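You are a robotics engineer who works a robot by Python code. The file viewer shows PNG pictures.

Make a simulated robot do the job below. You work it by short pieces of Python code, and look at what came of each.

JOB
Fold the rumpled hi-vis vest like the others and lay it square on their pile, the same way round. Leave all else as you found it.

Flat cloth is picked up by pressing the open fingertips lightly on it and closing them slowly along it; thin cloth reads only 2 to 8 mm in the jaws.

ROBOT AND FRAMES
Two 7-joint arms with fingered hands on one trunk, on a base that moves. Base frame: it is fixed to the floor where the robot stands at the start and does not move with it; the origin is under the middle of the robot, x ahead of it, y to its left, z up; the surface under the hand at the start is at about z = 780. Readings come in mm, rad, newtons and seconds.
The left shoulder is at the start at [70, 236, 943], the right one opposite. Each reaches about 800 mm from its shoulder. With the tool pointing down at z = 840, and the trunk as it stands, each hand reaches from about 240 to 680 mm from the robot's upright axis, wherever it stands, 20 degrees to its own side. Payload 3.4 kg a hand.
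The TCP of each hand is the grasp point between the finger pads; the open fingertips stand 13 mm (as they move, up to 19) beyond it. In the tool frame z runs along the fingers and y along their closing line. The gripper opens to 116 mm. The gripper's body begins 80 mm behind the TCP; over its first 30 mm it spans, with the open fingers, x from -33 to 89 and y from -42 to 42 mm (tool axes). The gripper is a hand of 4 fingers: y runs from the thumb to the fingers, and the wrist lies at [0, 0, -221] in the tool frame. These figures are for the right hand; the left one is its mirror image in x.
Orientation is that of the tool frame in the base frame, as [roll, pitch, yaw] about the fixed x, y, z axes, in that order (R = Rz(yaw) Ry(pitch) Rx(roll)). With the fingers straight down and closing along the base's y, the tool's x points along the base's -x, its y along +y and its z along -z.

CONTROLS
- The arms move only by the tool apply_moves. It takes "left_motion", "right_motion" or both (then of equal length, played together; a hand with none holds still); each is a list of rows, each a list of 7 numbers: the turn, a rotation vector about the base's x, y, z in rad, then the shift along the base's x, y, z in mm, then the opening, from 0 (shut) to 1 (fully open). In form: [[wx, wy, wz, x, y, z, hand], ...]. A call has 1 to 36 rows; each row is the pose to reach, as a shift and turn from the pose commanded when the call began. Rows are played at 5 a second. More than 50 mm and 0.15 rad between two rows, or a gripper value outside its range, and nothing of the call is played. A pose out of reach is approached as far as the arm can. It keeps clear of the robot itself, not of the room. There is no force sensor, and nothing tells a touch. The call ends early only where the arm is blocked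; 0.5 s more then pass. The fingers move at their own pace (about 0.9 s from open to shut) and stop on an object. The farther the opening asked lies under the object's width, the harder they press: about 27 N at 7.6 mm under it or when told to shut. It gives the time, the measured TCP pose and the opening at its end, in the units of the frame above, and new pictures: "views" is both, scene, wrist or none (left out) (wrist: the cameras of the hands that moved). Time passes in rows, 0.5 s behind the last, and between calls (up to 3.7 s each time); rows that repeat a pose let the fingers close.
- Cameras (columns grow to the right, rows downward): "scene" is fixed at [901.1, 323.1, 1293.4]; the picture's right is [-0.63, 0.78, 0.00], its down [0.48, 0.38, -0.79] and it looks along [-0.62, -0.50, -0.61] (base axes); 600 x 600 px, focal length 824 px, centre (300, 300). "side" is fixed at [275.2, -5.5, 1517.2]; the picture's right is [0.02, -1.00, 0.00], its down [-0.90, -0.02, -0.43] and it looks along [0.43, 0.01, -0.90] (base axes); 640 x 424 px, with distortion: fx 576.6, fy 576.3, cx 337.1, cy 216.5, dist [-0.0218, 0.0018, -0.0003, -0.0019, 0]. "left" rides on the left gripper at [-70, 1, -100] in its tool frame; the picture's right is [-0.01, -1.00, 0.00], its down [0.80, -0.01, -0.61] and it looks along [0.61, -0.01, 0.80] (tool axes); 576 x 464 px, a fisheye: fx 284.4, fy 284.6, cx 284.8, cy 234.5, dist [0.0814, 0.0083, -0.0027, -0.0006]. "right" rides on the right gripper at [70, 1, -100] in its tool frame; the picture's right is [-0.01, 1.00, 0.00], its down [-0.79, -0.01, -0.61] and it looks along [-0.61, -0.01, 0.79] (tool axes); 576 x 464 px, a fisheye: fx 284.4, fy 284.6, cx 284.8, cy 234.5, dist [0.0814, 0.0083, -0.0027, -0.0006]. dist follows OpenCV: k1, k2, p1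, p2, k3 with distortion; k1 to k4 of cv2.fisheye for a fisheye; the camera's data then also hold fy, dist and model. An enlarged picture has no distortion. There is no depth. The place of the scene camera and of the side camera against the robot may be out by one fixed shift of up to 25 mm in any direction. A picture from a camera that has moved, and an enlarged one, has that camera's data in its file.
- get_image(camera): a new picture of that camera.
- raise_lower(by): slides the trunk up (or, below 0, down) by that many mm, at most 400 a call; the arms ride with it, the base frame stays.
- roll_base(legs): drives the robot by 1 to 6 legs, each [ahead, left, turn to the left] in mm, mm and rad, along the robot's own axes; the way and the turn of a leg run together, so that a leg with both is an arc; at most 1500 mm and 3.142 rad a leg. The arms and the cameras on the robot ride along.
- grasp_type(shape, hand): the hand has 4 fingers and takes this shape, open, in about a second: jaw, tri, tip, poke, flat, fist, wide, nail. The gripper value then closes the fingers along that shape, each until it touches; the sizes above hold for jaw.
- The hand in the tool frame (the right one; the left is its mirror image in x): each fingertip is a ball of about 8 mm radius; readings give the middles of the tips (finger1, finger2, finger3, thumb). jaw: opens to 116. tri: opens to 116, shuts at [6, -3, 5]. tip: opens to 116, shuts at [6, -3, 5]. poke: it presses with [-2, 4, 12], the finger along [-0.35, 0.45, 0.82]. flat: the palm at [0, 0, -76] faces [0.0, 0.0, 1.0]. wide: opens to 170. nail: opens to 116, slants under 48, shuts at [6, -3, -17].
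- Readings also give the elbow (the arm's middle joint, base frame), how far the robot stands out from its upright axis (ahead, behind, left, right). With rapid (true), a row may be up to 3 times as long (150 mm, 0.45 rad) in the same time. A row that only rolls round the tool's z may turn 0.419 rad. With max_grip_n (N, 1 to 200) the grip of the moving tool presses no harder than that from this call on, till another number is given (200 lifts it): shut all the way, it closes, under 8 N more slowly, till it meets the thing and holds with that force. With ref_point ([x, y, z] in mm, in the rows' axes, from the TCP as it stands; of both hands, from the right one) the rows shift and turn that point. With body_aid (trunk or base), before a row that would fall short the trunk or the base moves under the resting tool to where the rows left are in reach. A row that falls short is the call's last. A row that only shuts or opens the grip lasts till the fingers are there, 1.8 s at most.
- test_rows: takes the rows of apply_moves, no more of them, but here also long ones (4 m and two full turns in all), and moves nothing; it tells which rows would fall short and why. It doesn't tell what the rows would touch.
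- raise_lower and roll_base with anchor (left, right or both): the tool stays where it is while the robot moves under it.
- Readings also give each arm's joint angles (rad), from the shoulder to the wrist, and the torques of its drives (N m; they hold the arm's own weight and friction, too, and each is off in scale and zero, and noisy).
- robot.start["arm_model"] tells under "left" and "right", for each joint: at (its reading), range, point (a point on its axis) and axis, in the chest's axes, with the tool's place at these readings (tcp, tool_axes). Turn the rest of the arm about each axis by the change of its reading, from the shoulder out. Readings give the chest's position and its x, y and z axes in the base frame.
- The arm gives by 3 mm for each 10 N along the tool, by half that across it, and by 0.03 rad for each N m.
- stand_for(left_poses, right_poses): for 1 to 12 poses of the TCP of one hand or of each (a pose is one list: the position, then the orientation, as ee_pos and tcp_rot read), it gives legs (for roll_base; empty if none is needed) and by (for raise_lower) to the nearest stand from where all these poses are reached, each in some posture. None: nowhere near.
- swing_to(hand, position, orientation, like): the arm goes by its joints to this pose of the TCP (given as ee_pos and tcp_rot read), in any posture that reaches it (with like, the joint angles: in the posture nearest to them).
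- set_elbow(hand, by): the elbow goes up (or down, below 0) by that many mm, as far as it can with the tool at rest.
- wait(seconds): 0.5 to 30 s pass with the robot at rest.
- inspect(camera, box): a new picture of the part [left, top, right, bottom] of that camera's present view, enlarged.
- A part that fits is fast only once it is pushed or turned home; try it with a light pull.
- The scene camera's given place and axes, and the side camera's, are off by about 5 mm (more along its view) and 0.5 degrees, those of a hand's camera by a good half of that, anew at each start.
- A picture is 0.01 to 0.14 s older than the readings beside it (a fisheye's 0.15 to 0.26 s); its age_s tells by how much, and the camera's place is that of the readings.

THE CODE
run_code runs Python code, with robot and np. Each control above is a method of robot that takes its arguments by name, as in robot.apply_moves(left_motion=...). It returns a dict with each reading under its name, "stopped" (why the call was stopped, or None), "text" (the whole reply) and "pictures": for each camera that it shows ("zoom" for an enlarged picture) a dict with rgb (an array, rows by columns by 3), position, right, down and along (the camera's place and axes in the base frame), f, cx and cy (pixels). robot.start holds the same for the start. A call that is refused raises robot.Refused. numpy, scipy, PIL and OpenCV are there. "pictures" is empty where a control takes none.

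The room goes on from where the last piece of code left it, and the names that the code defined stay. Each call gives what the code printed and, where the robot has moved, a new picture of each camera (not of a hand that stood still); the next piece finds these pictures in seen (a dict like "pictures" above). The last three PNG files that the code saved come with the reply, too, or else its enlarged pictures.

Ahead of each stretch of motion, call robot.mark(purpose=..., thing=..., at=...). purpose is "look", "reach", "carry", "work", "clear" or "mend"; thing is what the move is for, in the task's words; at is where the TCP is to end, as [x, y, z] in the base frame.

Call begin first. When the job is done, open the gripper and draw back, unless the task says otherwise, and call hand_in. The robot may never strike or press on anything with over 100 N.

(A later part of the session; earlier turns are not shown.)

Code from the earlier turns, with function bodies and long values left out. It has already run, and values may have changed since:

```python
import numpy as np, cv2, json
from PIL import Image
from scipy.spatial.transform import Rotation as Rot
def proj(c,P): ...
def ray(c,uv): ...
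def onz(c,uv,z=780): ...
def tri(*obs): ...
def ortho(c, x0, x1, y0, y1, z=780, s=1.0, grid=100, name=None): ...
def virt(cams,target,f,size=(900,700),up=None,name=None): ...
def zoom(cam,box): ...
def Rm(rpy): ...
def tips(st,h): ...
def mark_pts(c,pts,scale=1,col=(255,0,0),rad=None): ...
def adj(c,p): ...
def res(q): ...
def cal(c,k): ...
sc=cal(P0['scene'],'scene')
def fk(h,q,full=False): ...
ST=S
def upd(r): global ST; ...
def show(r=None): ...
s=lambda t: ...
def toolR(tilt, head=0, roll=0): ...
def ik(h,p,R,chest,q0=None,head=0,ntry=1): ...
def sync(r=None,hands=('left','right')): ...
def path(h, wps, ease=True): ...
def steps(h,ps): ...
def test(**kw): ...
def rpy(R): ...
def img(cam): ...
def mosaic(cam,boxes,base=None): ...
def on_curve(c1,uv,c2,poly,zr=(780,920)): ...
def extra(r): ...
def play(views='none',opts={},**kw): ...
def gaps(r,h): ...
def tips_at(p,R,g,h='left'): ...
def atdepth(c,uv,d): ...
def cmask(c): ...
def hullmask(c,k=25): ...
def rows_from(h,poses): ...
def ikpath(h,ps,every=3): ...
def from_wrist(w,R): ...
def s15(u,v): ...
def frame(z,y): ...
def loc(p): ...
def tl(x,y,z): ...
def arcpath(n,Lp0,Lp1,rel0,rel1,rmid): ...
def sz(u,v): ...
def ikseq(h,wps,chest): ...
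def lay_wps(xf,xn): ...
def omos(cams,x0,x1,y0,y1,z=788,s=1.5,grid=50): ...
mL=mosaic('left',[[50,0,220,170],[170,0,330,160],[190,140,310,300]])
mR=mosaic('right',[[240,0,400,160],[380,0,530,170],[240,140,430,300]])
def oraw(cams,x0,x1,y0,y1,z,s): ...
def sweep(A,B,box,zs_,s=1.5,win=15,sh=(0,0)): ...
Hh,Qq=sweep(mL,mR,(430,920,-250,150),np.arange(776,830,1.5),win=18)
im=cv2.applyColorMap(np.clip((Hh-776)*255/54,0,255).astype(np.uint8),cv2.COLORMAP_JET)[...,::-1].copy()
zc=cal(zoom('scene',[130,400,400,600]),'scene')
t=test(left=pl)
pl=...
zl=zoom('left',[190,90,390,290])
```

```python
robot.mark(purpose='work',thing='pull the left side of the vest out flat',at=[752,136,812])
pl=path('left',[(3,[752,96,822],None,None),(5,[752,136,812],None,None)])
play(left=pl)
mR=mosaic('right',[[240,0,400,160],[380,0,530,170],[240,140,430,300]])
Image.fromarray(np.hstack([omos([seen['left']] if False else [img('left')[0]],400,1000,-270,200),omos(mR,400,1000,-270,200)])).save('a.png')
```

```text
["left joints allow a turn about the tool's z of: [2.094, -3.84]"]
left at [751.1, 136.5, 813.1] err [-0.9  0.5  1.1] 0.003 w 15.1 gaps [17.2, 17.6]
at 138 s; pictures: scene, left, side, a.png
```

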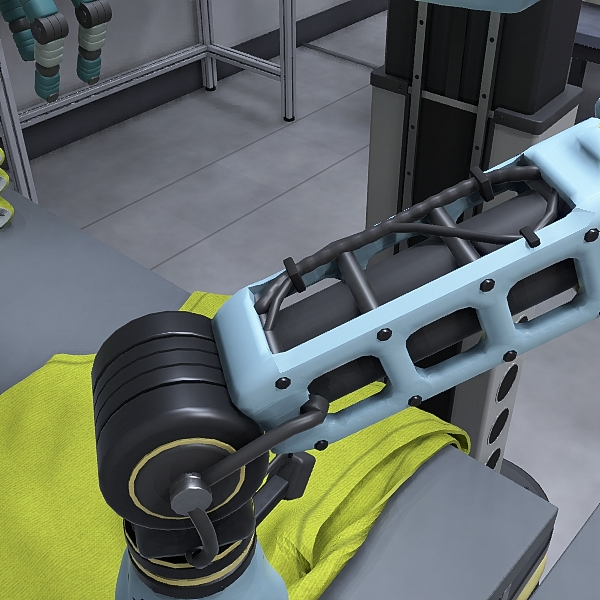

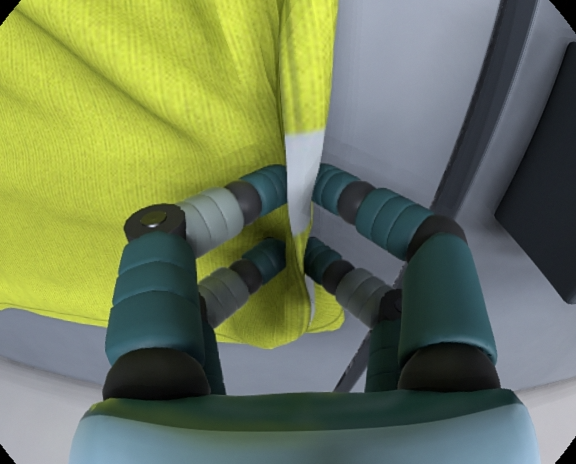

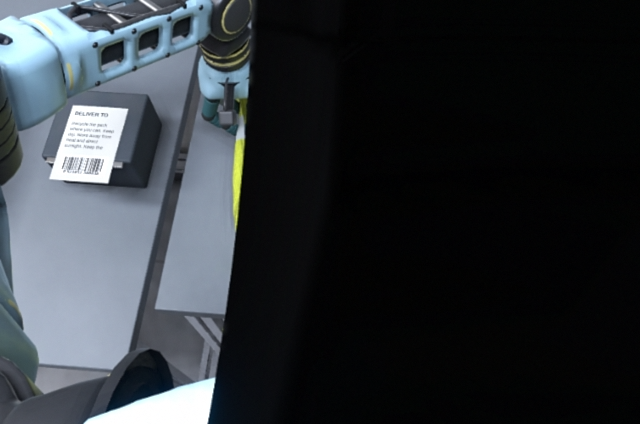

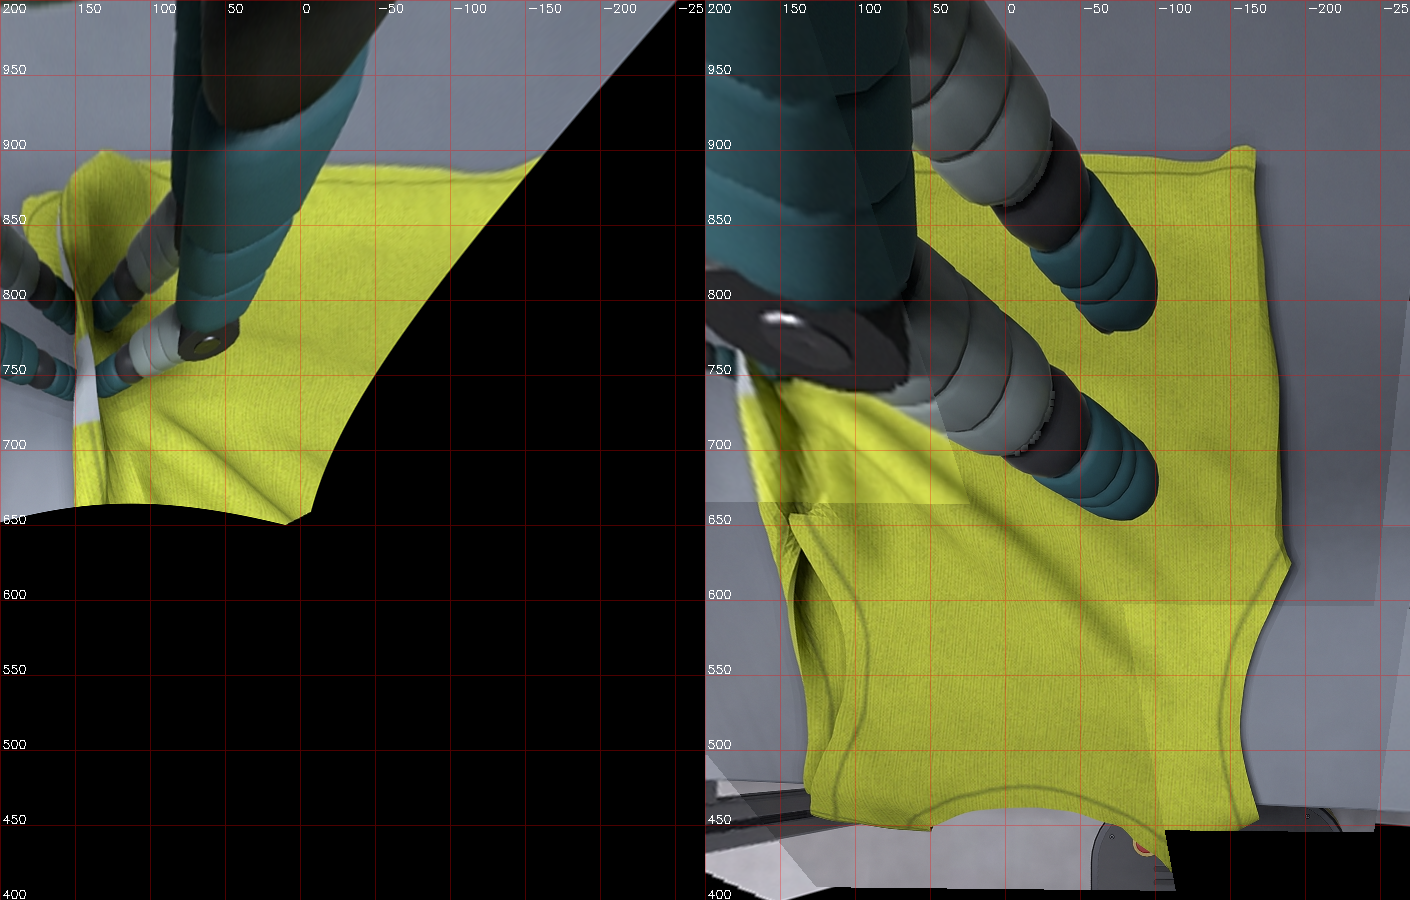

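```python
def lean(R,ax,deg): return Rot.from_euler(ax,deg,degrees=True).as_matrix()@R
Rv=toolR(0,3,90)
R1=lean(lean(Rv,'x',15),'y',-3); R2=lean(lean(Rv,'x',33),'y',-6)
print(R2[:,2])
robot.mark(purpose='work',thing='fold the left side of the vest in',at=[752,66,814])
pl=path('left',[(5,[752,112,836],R1,None),(4,[752,80,828],lean(lean(Rv,'x',28),'y',-5),None),(3,[752,66,814],R2,None)])
t=test(left=pl)
if 'every row is in reach' in t['text']:
    play(left=pl)
    mR=mosaic('right',[[240,0,400,160],[380,0,530,170],[240,140,430,300]])
    Image.fromarray(np.hstack([omos([img('left')[0]],400,1000,-270,200),omos(mR,400,1000,-270,200)])).save('a.png')
```

```text
[ 0.08766495  0.54463904 -0.83407624]
left n 12 max step [9.114 0.057]
every row is in reach
left fingertips at the last pose, as now bent (base frame): [[734.0, 59.0, 809.0], [772.0, 60.0, 812.0], [770.0, 75.0, 820.0], [732.0, 75.0, 816.0]]
["left joints allow a turn about the tool's z of: [2.443, -3.665]"]
left at [752.1, 65.5, 813.4] err [ 0.1 -0.5 -0.6] 0.004 w 14.4 gaps [16.6, 16.3]
at 142 s; pictures: scene, left, side, a.png
```

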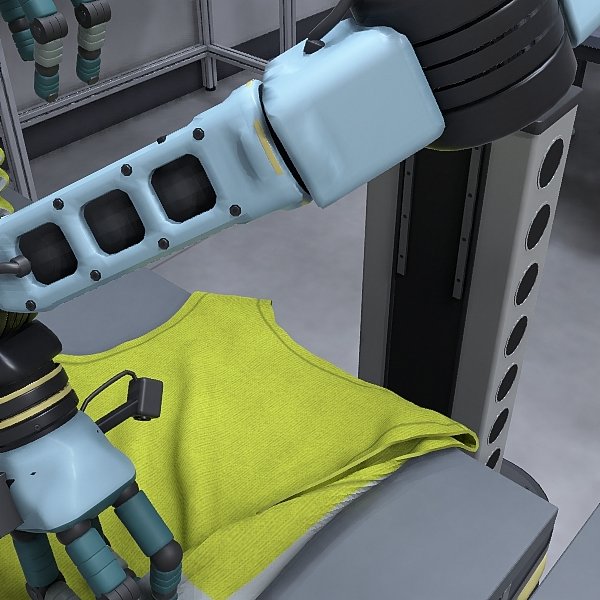

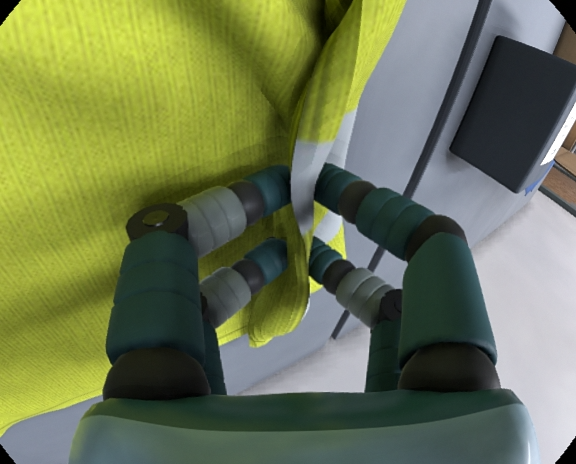

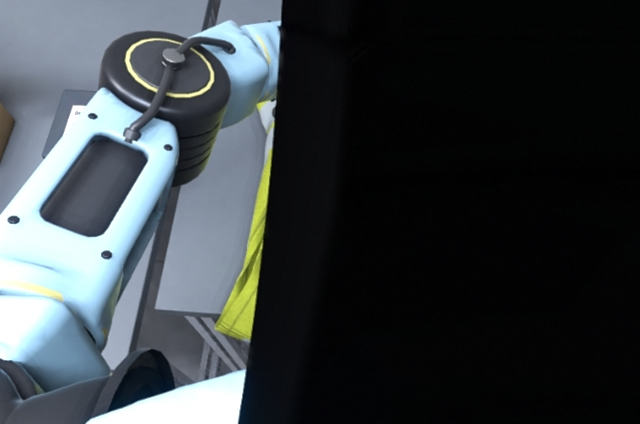

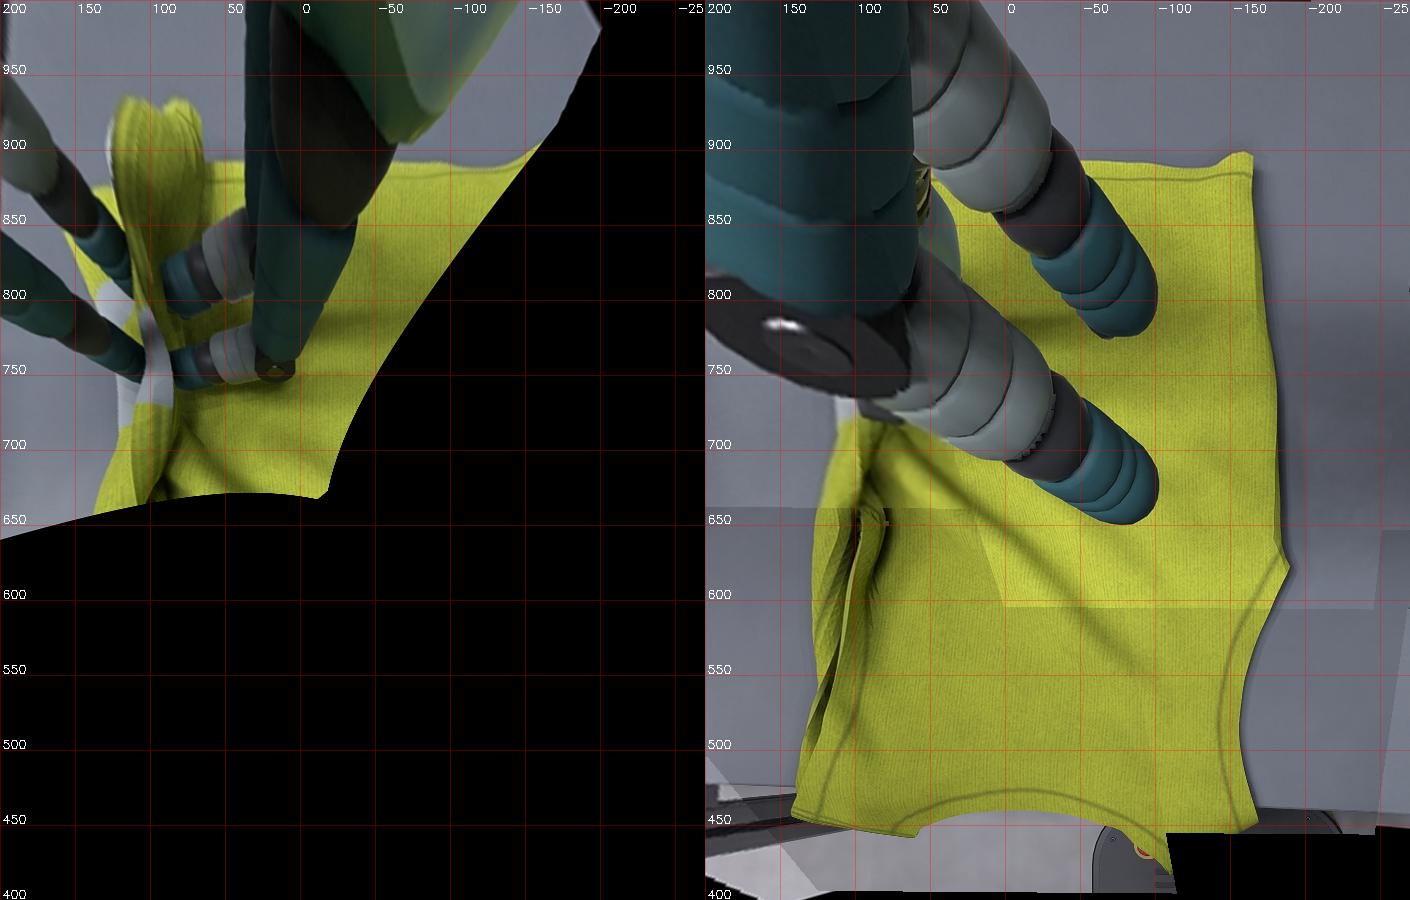

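```python
zc=cal(zoom('scene',[150,380,490,600]),'scene'); zl=zoom('left',[220,220,380,380])
Image.fromarray(np.hstack([zc['rgb'],np.pad(zl['rgb'],((0,24),(0,0),(0,0)))])).save('a.png')
for uv in [(335,505),(300,537),(262,572),(240,597),(215,592)]: print(uv,onz(cal(seen['scene'],'scene'),uv,788).round())
```

```text
(335, 505) [586. 102. 788.]
(300, 537) [624. 100. 788.]
(262, 572) [663.  97. 788.]
(240, 597) [686.  98. 788.]
(215, 592) [694.  83. 788.]
at 142 s; pictures: a.png
```

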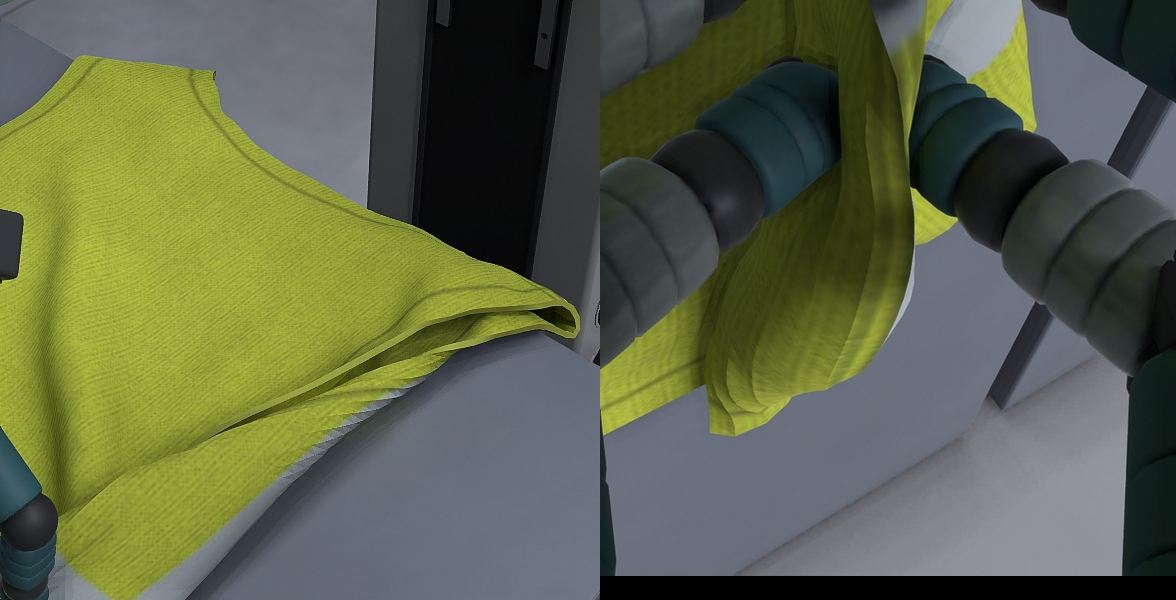

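```python
pl=path('left',[(3,[752,54,813],None,None),(3,[752,54,816],None,0.22),(4,np.array([752,54,816])-55*R2[:,2]+[0,-8,-5],None,0.3),(8,[660,90,1000],toolR(0,0,90),0.7)])
t=test(left=pl)
if 'every row is in reach' in t['text']:
    robot.mark(purpose='clear',thing='folded left side of the vest',at=[660,90,1000])
    play(left=pl)
    mL=mosaic('left',[[50,0,220,170],[170,0,330,160],[190,140,350,300]]); mR=mosaic('right',[[240,0,400,160],[380,0,530,170],[240,140,430,300]])
    Image.fromarray(np.hstack([omos(mL,400,1000,-270,200),omos(mR,400,1000,-270,200)])).save('a.png')
```

```text
left n 18 max step [31.794  0.074]
every row is in reach
left fingertips at the last pose, as now bent (base frame): [[641.0, 84.0, 1001.0], [679.0, 82.0, 1000.0], [679.0, 98.0, 999.0], [641.0, 101.0, 998.0]]
["left joints allow a turn about the tool's z of: [2.443, -3.491]"]
left at [658.2, 90.9, 1002.3] err [-1.8  0.9  2.3] 0.007 w 82.0 gaps [95.1, 95.6]
at 146 s; pictures: scene, left, side, a.png
```

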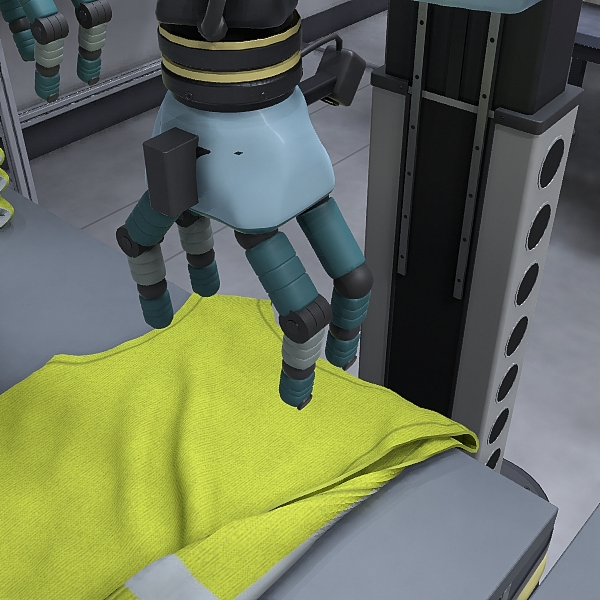

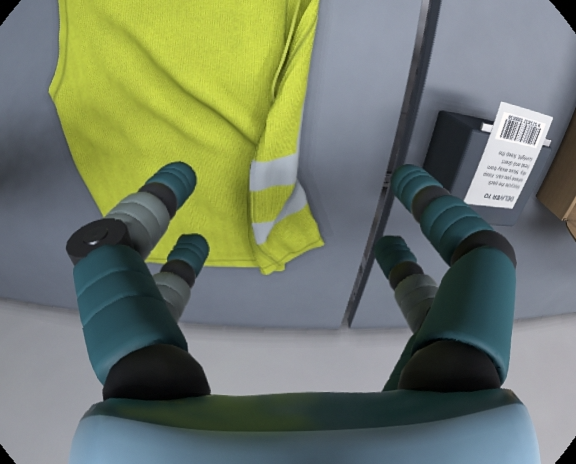

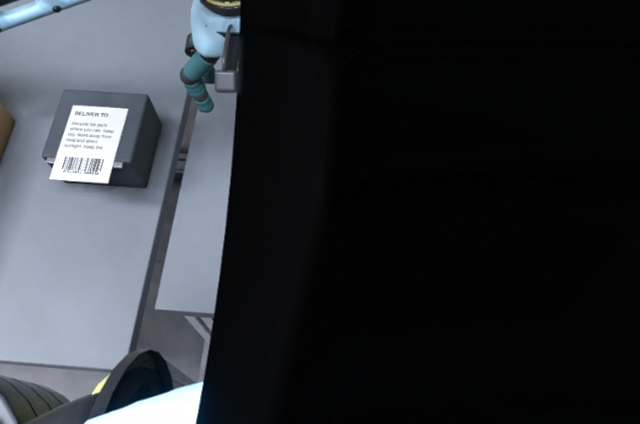

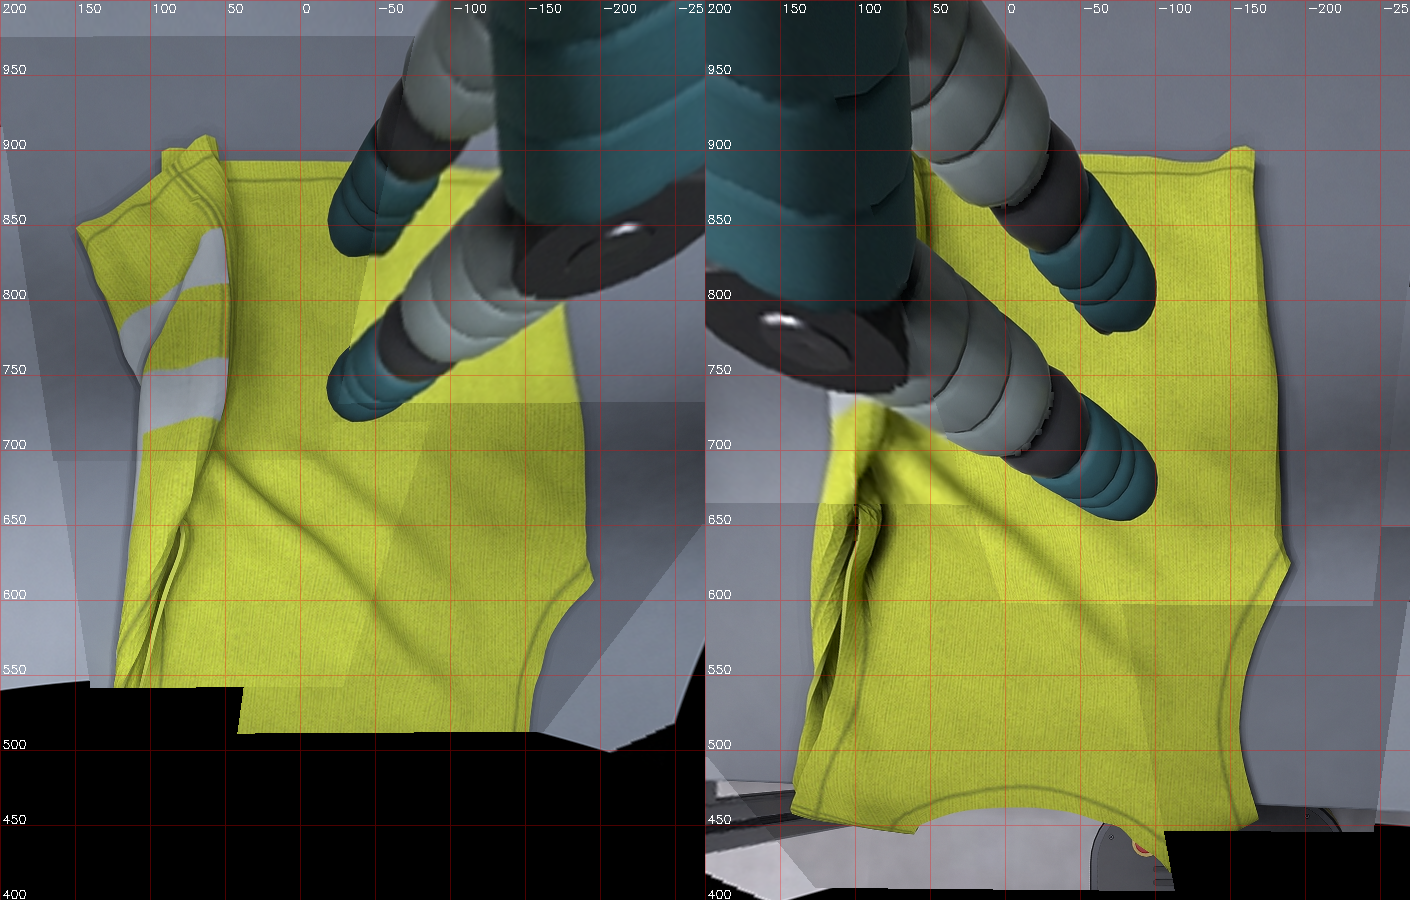

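```python
print('floor things',onz(sc,(443,252),0).round(),onz(sc,(398,92),0).round(),onz(sc,(290,120),0).round(),onz(sc,(483,198),0).round())
robot.mark(purpose='mend',thing='both shoulders of the vest, to hang out its twist',at=[385,110,850])
upd(robot.roll_base(legs=[[-170,45,0]])); show(); sync()
pl=path('left',[(14,[385,112,855],toolR(55,-12,0),0.5)])
pr=path('right',[(14,[375,-165,855],toolR(55,25,0),0.5)])
t=test(left=pl,right=pr); ikpath('right',pr,5); ikpath('left',pl,5)
if 'every row is in reach' in t['text']:
    play(left=pl,right=pr); show()
```

```text
floor things [-810. -546.    0.] [-1639. -1240.     0.] [-1193. -1406.     0.] [-1138.  -602.     0.]
left [ 489.7  135.7 1001.6] [ 3.14e+00 -3.00e-03 -1.00e-03] w 82.0 q [ 1.62  0.82 -1.6   1.87  1.6  -1.56 -0.52] elb [ 310.  383. 1226.]
right [ 400.  -144.9 1051. ] [-3.140e+00  2.000e-03 -3.138e+00] w 52.1 q [ 1.67  0.77 -1.48  2.15  1.71 -1.66 -0.18] elb [ 319. -440. 1241.]
base [28.9, -34.4, -0.006] chest [32.8, -32.0, 1217.9] t 147.8
left n 14 max step [19.336  0.116]
right n 14 max step [21.135  0.104]
right hand would fall short: row 7, 8, 9, 10, 11, 12, 13, 14 (row 7: joint 4 at its end (1 is at the shoulder); short by 21.0 mm and 0.105 rad; another posture of the arm reaches the last pose; with body_aid the robot looks for a place from which the rows are in reach)
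left fingertips at the last pose, as now bent (base frame): [[412.0, 85.0, 891.0], [420.0, 122.0, 891.0], [366.0, 134.0, 813.0], [358.0, 97.0, 813.0]]
right fingertips at the last pose, as now bent (base frame): [[389.0, -139.0, 879.0], [405.0, -173.0, 879.0], [370.0, -190.0, 824.0], [354.0, -156.0, 824.0]]
  [ 400. -145. 1048.] [ 1.65  0.82 -1.48  2.2   1.67 -1.6  -0.12] 0.0 [ 306. -449. 1238.]
  [ 390. -153.  974.] [ 1.33  1.15 -1.52  2.5   1.14 -1.19  0.28] 2.1 [ 233. -507. 1188.]
  [ 378. -163.  878.] [ 0.71  1.28 -1.6   2.5   0.   -0.83  1.01] 1.8 [ 169. -522. 1138.]
  [ 375. -165.  855.] [ 0.48  1.21 -1.61  2.41 -0.58 -0.9   1.54] 0.0 [ 156. -514. 1108.]
  [488. 135. 999.] [ 1.6   0.87 -1.6   1.91  1.57 -1.48 -0.44] 0.0 [ 298.  395. 1223.]
  [448. 126. 944.] [ 1.36  1.18 -1.63  2.33  1.08 -1.07  0.22] 0.0 [ 228.  446. 1190.]
  [397. 115. 872.] [ 0.83  1.22 -1.73  2.47 -0.08 -1.    1.22] 0.0 [ 187.  451. 1133.]
  [385. 112. 855.] [ 0.61  1.09 -1.76  2.39 -0.55 -1.21  1.67] 0.0 [ 182.  433. 1091.]
at 148 s; pictures: scene, right, left, side
```

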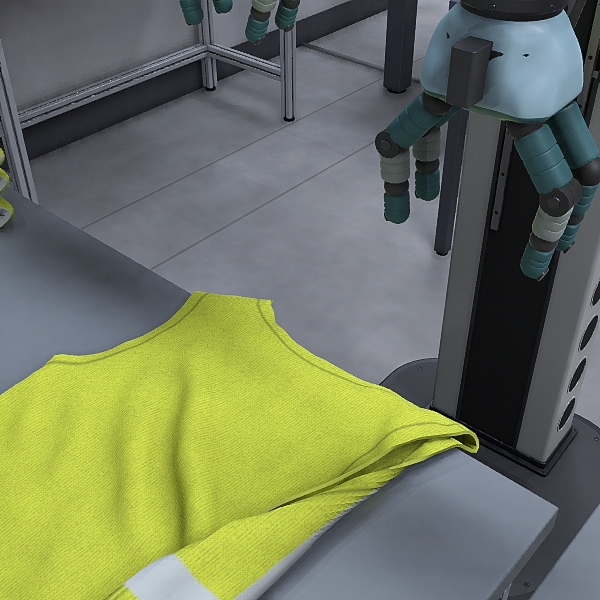

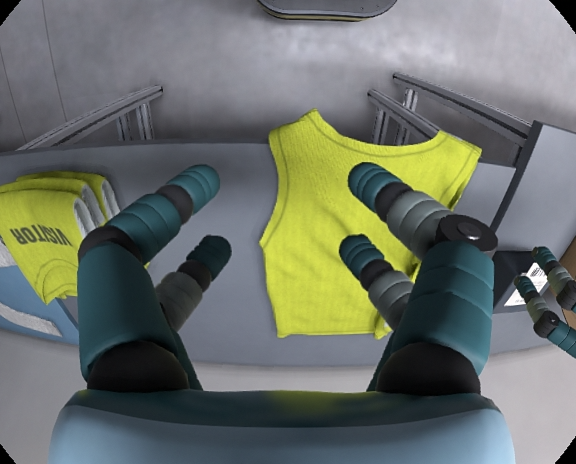

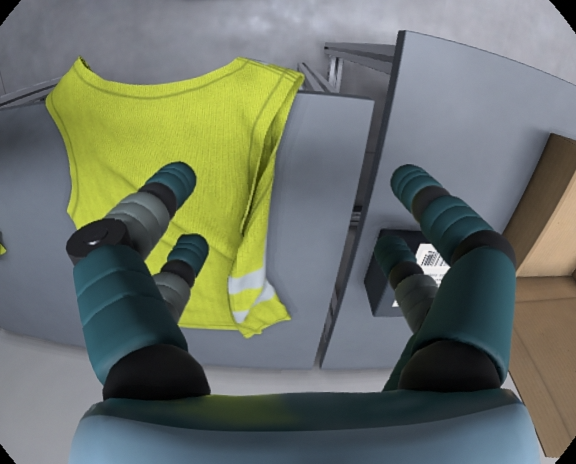

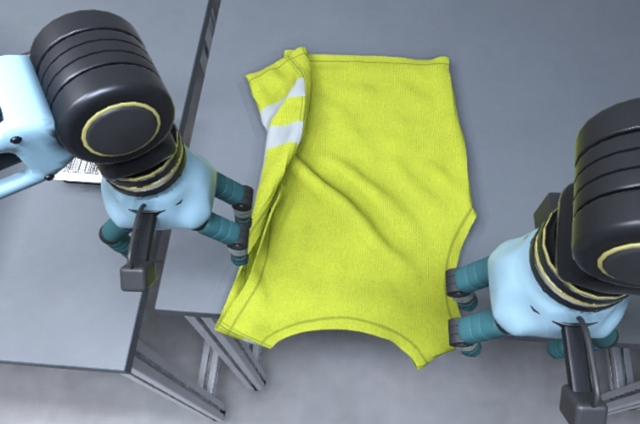

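```python
sV=cal(zoom('side',[195,280,315,360]),'side'); sR=cal(zoom('side',[370,300,490,380]),'side')
rV=zoom('right',[420,115,500,175]); rR=zoom('right',[255,95,345,165])
lV=zoom('left',[225,40,315,120]); lR=zoom('left',[35,45,115,125])
cV=cal(zoom('scene',[370,370,490,490]),'scene'); cR=cal(zoom('scene',[180,260,290,370]),'scene')
def padto(im,h,w): return np.pad(im,((0,h-im.shape[0]),(0,w-im.shape[1]),(0,0)))
Image.fromarray(np.vstack([np.hstack([padto(sV['rgb'],580,640),padto(rV['rgb'],580,600)]),np.hstack([padto(lV['rgb'],600,640),padto(cV['rgb'],600,600)])])).save('a.png')
Image.fromarray(np.vstack([np.hstack([padto(sR['rgb'],580,640),padto(rR['rgb'],580,600)]),np.hstack([padto(lR['rgb'],600,640),padto(cR['rgb'],600,600)])])).save('b.png')
```

```text
at 148 s; pictures: a.png, b.png
```

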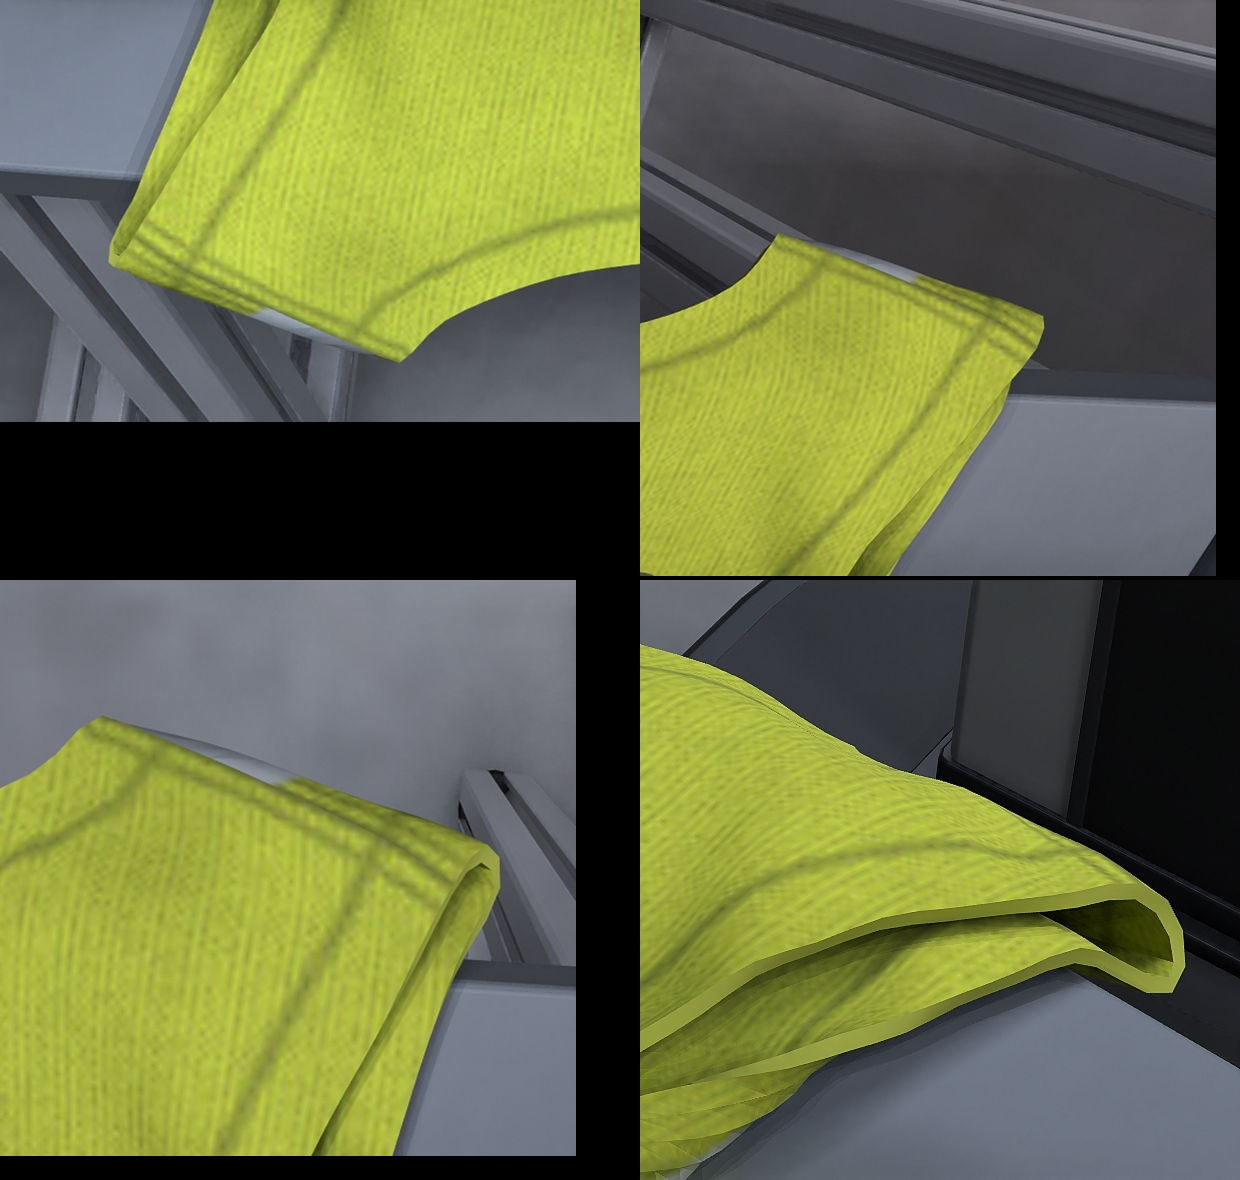

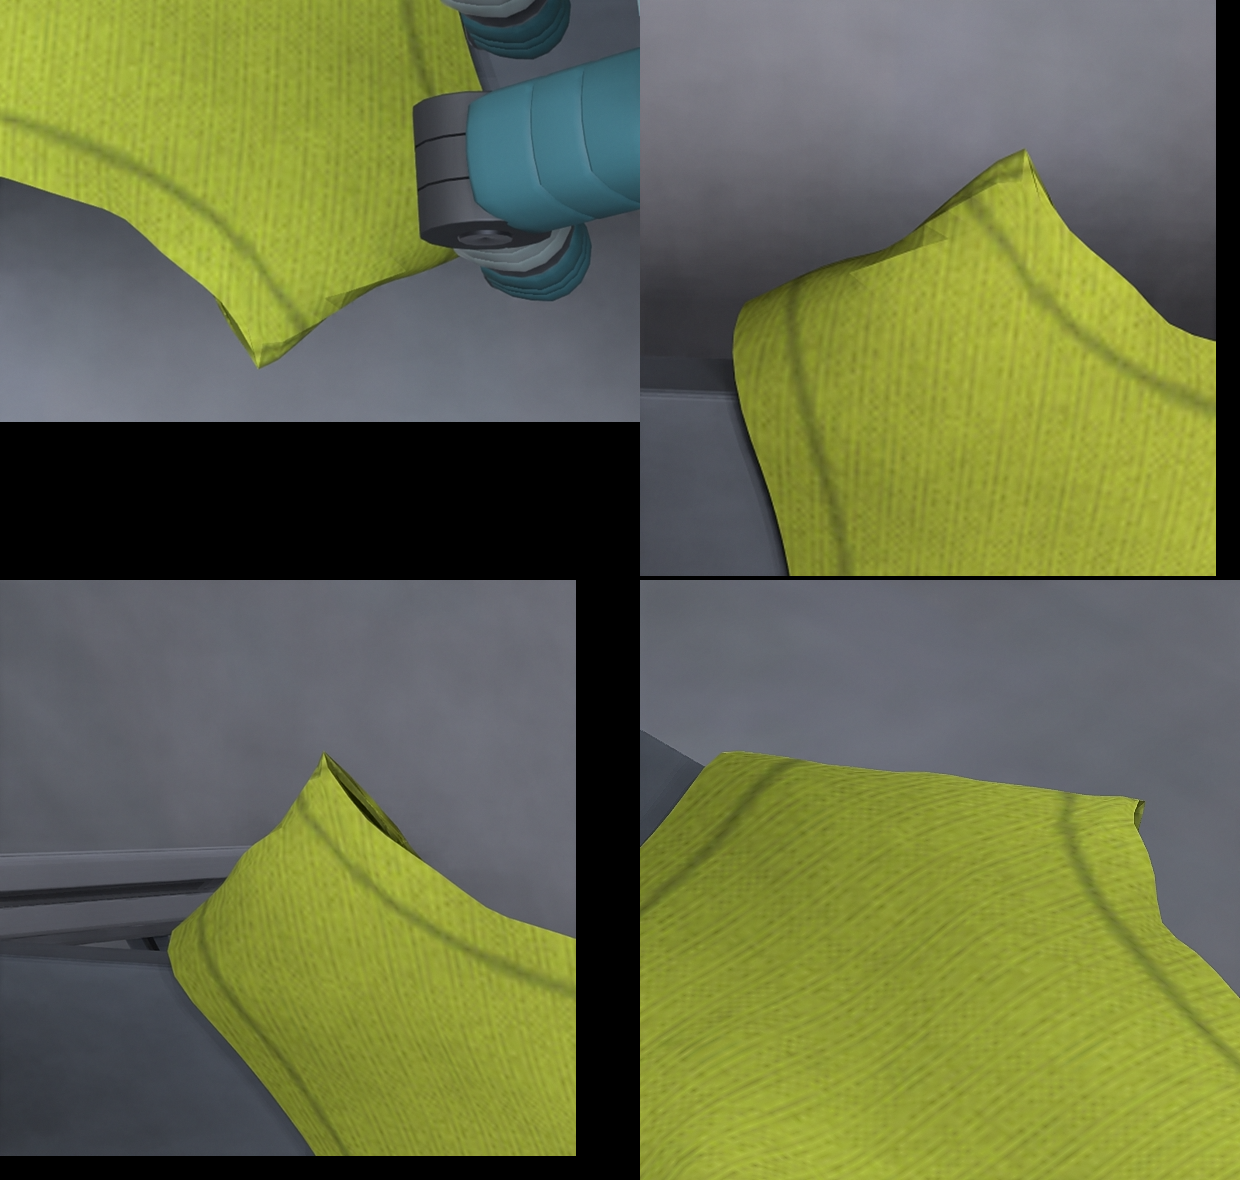

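```python
print('V inner',tri((sV,(402,361)),(rV,(779-640,235)),(lV,(101,716-580))))
print('V outer tip',tri((sV,(112,264)),(rV,(1043-640,320)),(lV,(497,856-580)),(cV,(1183-640,935-580))))
print('V seam outer',tri((sV,(138,235)),(rV,(1036-640,345)),(lV,(450,890-580)),(cV,(1105-640,885-580))))
print('V stripe outer',tri((sV,(256,313)),(rV,(917-640,276)),(lV,(285,780-580))))
print('R inner',tri((sR,(259,367)),(rR,(1026-640,150)),(lR,(324,752-580)),(cR,(1144-640,801-580))))
print('R outer',tri((rR,(742-640,305)),(lR,(172,932-580)),(cR,(722-640,753-580))))
print('R hemline end',tri((rR,(795-640,282)),(lR,(205,905-580)),(cR,(792-640,760-580))))
print('table edge',onz(sV,(60,172)),onz(lV,(520,985-580)),onz(rV,(1150-640,400)),onz(cV,(1150-640,1020-580)),onz(rR,(690-640,391)),onz(lR,(80,958-580)),onz(cR,(670-640,748-580)))
```

```text
V inner (array([434.6,  81.4, 763.2]), array([3.2, 0.7, 3.1]))
V outer tip (array([453.2, 151.2, 778.6]), array([3.1, 1.3, 3.1, 1.2]))
V seam outer (array([457.7, 142.3, 788.8]), array([1.9, 3.4, 3.7, 5.1]))
V stripe outer (array([442.3, 114.9, 776.3]), array([2.6, 0.3, 2.3]))
R inner (array([ 410.9, -105.8,  775. ]), array([2.3, 1.6, 3.3, 1.2]))
R outer (array([ 447.5, -169.7,  775.5]), array([7.8, 0.7, 7.2]))
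R hemline end (array([ 441.6, -157.5,  775.7]), array([6.7, 0.5, 7.1]))
table edge [475.97096464 163.20572298 780.        ] [471.53706957 158.94112538 780.        ] [475.21376244 192.50667857 780.        ] [475.01533504 155.83166146 780.        ] [ 459.31466983 -175.48951081  780.        ] [ 453.815643  -196.8432413  780.       ] [ 459.97342255 -180.42968476  780.        ]
at 148 s; pictures: none, as the robot has not moved
```

```python
RL=toolR(85,-14,0); RR=toolR(85,25,0)
GL=np.array([454.5,109,777.]); GR=np.array([437.5,-129.5,777.])
pl=path('left',[(7,[430,122,890],toolR(25,-8,50),0.45),(7,[400,122,800],toolR(68,-13,8),0.4),(4,GL-48*RL[:,2],RL,0.4)])
pr=path('right',[(7,[405,-148,900],toolR(22,12,-55),0.42),(7,[385,-152,802],toolR(66,23,-10),0.4),(4,GR-48*RR[:,2],RR,0.4)])
t=test(left=pl,right=pr); ikpath('right',pr,4); ikpath('left',pl,4)
if 'every row is in reach' in t['text']:
    play(left=pl,right=pr); show()
```

```text
left n 18 max step [24.249  0.142]
right n 18 max step [28.825  0.142]
every row is in reach
left fingertips at the last pose, as now bent (base frame): [[412.0, 98.0, 828.0], [422.0, 135.0, 828.0], [413.0, 137.0, 733.0], [404.0, 100.0, 733.0]]
right fingertips at the last pose, as now bent (base frame): [[394.0, -130.0, 814.0], [410.0, -164.0, 814.0], [405.0, -167.0, 746.0], [389.0, -133.0, 746.0]]
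  [ 400. -145. 1045.] [ 1.66  0.79 -1.5   2.19  1.65 -1.62 -0.11] 0.0 [ 311. -443. 1239.]
  [ 404. -147.  947.] [ 1.44  0.88 -1.67  2.36  1.11 -1.4   0.24] 0.0 [ 293. -461. 1190.]
  [ 401. -149.  866.] [ 1.07  1.02 -1.81  2.41  0.31 -1.13  0.67] 0.0 [ 243. -487. 1133.]
  [ 386. -152.  811.] [ 0.7   1.02 -1.93  2.18 -0.8  -0.99  1.57] 0.0 [ 198. -488. 1085.]
  [ 393. -150.  783.] [ 0.59  0.83 -2.02  1.77 -1.35 -1.2   2.24] 0.0 [ 204. -452. 1042.]
  [ 394. -150.  781.] [ 0.56  0.78 -2.02  1.68 -1.43 -1.27  2.36] 0.0 [ 204. -441. 1032.]
  [487. 135. 997.] [ 1.6   0.86 -1.61  1.92  1.54 -1.5  -0.43] 0.0 [ 301.  392. 1224.]
  [448. 125. 927.] [ 1.4   1.   -1.68  2.26  1.05 -1.29  0.16] 0.0 [ 268.  419. 1186.]
  [418. 122. 860.] [ 1.01  1.11 -1.78  2.39  0.2  -1.1   0.8 ] 0.0 [ 220.  437. 1136.]
  [401. 122. 808.] [ 0.66  1.03 -1.91  2.14 -0.82 -1.11  1.71] 0.0 [ 194.  424. 1082.]
  [407. 121. 783.] [ 0.54  0.82 -1.96  1.76 -1.25 -1.32  2.23] 0.0 [ 196.  387. 1037.]
  [408. 121. 781.] [ 0.52  0.78 -1.96  1.68 -1.32 -1.37  2.32] 0.0 [ 196.  377. 1028.]
["left joints allow a turn about the tool's z of: [5.411, -0.698]", "right joints allow a turn about the tool's z of: [0.524, -5.411]"]
left at [408.5, 119.0, 780.8] err [ 0.4 -1.6 -0.4] 0.006 w 47.0 gaps [63.2, 63.4]
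right at [394.1, -150.4, 780.6] err [-0.1 -0.7 -0.6] 0.002 w 46.7 gaps [62.1, 61.5]
left [408.5 119.  780.8] [1.659 0.006 1.325] w 47.0 q [ 0.49  0.79 -1.92  1.68 -1.34 -1.36  2.31] elb [ 194.  380. 1024.]
right [ 394.1 -150.4  780.6] [1.660e+00 1.000e-03 2.007e+00] w 46.7 q [ 0.46  0.81 -1.88  1.69 -1.5  -1.2   2.34] elb [ 186. -447. 1028.]
base [28.9, -34.3, -0.006] chest [32.2, -30.9, 1217.2] t 152.7
at 153 s; pictures: scene, right, left, side
```

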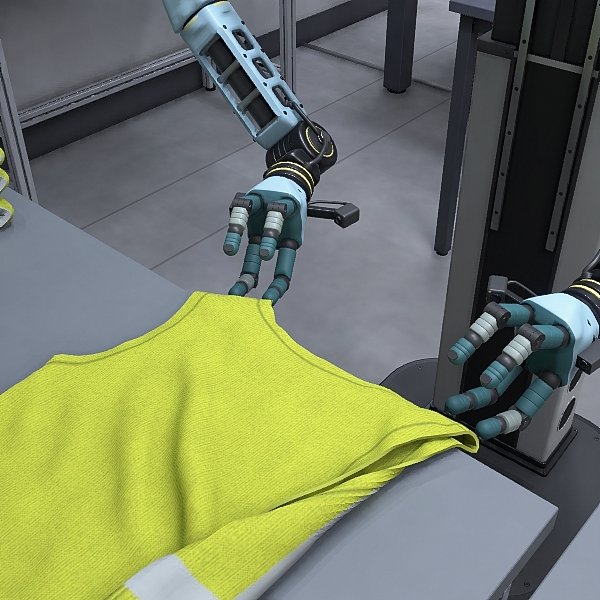

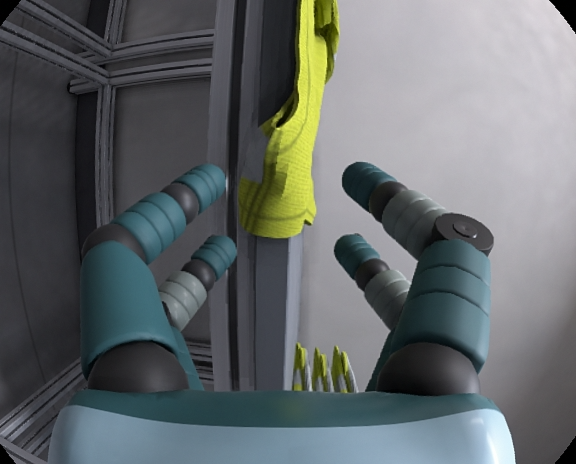

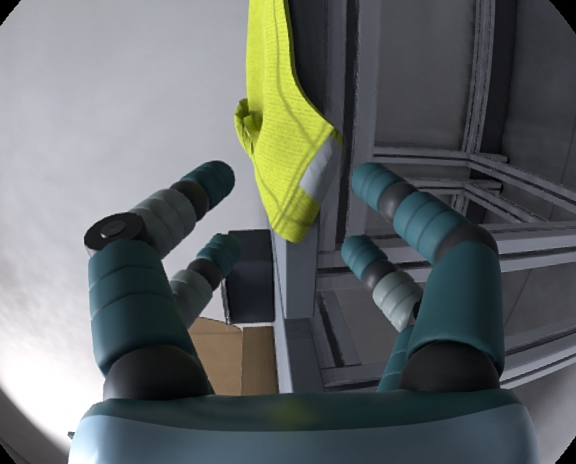

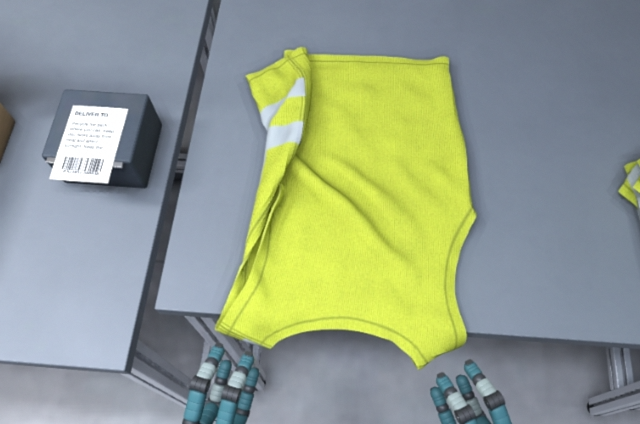

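```python
zr=zoom('right',[200,90,350,260]); zl=zoom('left',[220,90,370,260])
A=virt([img('right')[0],zr],[440,-135,770],1300,size=(800,700)); B=virt([img('left')[0],zl],[450,112,775],1300,size=(800,700))
ia=mark_pts(A,tips_at(GR,RR,0.4),rad=8); ib=mark_pts(B,tips_at(GL,RL,0.4),rad=8)
Image.fromarray(np.hstack([ib,ia])).save('a.png')
```

```text
at 153 s; pictures: a.png
```

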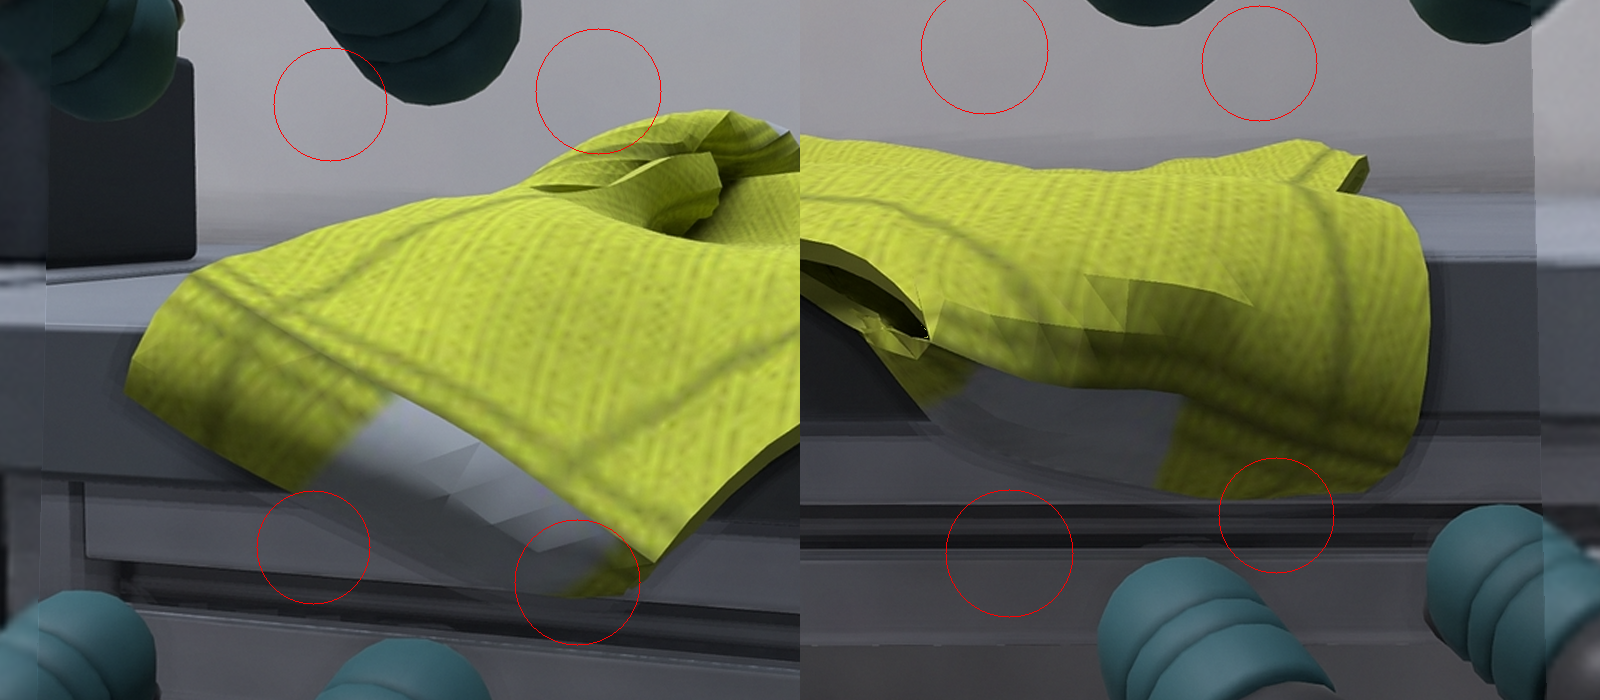

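```python
RL=toolR(70,-14,0); RR=toolR(90,25,0)
GL=np.array([451.5,110,776.5]); GR=np.array([436,-130,770.])
pl=path('left',[(3,GL-28*RL[:,2]+[0,0,-4],RL,0.56),(3,GL,None,None),(1,None,None,None)])
pr=path('right',[(3,GR-28*RR[:,2],RR,0.56),(3,GR,None,None),(1,None,None,None)])
pl+=[(GL+np.array([0,0,2.])*u,RL,0.56*(1-u)) for u in np.r_[np.arange(1,9)/8,1,1]]
pr+=[(GR+np.array([-13,-6,13.])*u,RR,0.56*(1-u)) for u in np.r_[np.arange(1,9)/8,1,1]]
t=test(left=pl,right=pr)
if 'every row is in reach' in t['text']:
    play(left=pl,right=pr); print(ST['left_fingertips'],ST['right_fingertips'])
    zr=zoom('right',[200,100,380,280]); zl=zoom('left',[200,100,380,280])
    Image.fromarray(np.hstack([zl['rgb'],zr['rgb']])).save('a.png')
```

```text
left n 17 max step [11.388  0.087]
right n 17 max step [11.845  0.029]
every row is in reach
left fingertips at the last pose, as now bent (base frame): [[462.0, 86.0, 807.0], [471.0, 123.0, 807.0], [449.0, 128.0, 747.0], [441.0, 91.0, 748.0]]
right fingertips at the last pose, as now bent (base frame): [[420.0, -118.0, 813.0], [436.0, -152.0, 813.0], [436.0, -152.0, 751.0], [421.0, -118.0, 750.0]]
["left joints allow a turn about the tool's z of: [5.411, -1.047]", "right joints allow a turn about the tool's z of: [0.524, -5.411]"]
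left at [451.6, 108.7, 778.6] err [ 0.1 -1.3  0.1] 0.002 w 15.2 gaps [17.4, 20.6]
right at [424.3, -136.8, 782.9] err [ 1.3 -0.8 -0.1] 0.004 w 16.2 gaps [17.8, 17.6]
[[-19.4, 8.0, 1.1], [18.2, 10.6, 1.6], [19.1, -9.9, 2.8], [-19.0, -9.4, 2.0]] [[19.5, 7.0, 1.1], [-18.8, 9.1, 1.1], [-19.1, -8.5, 2.2], [17.5, -10.7, 2.0]]
at 157 s; pictures: scene, right, left, side, a.png
```

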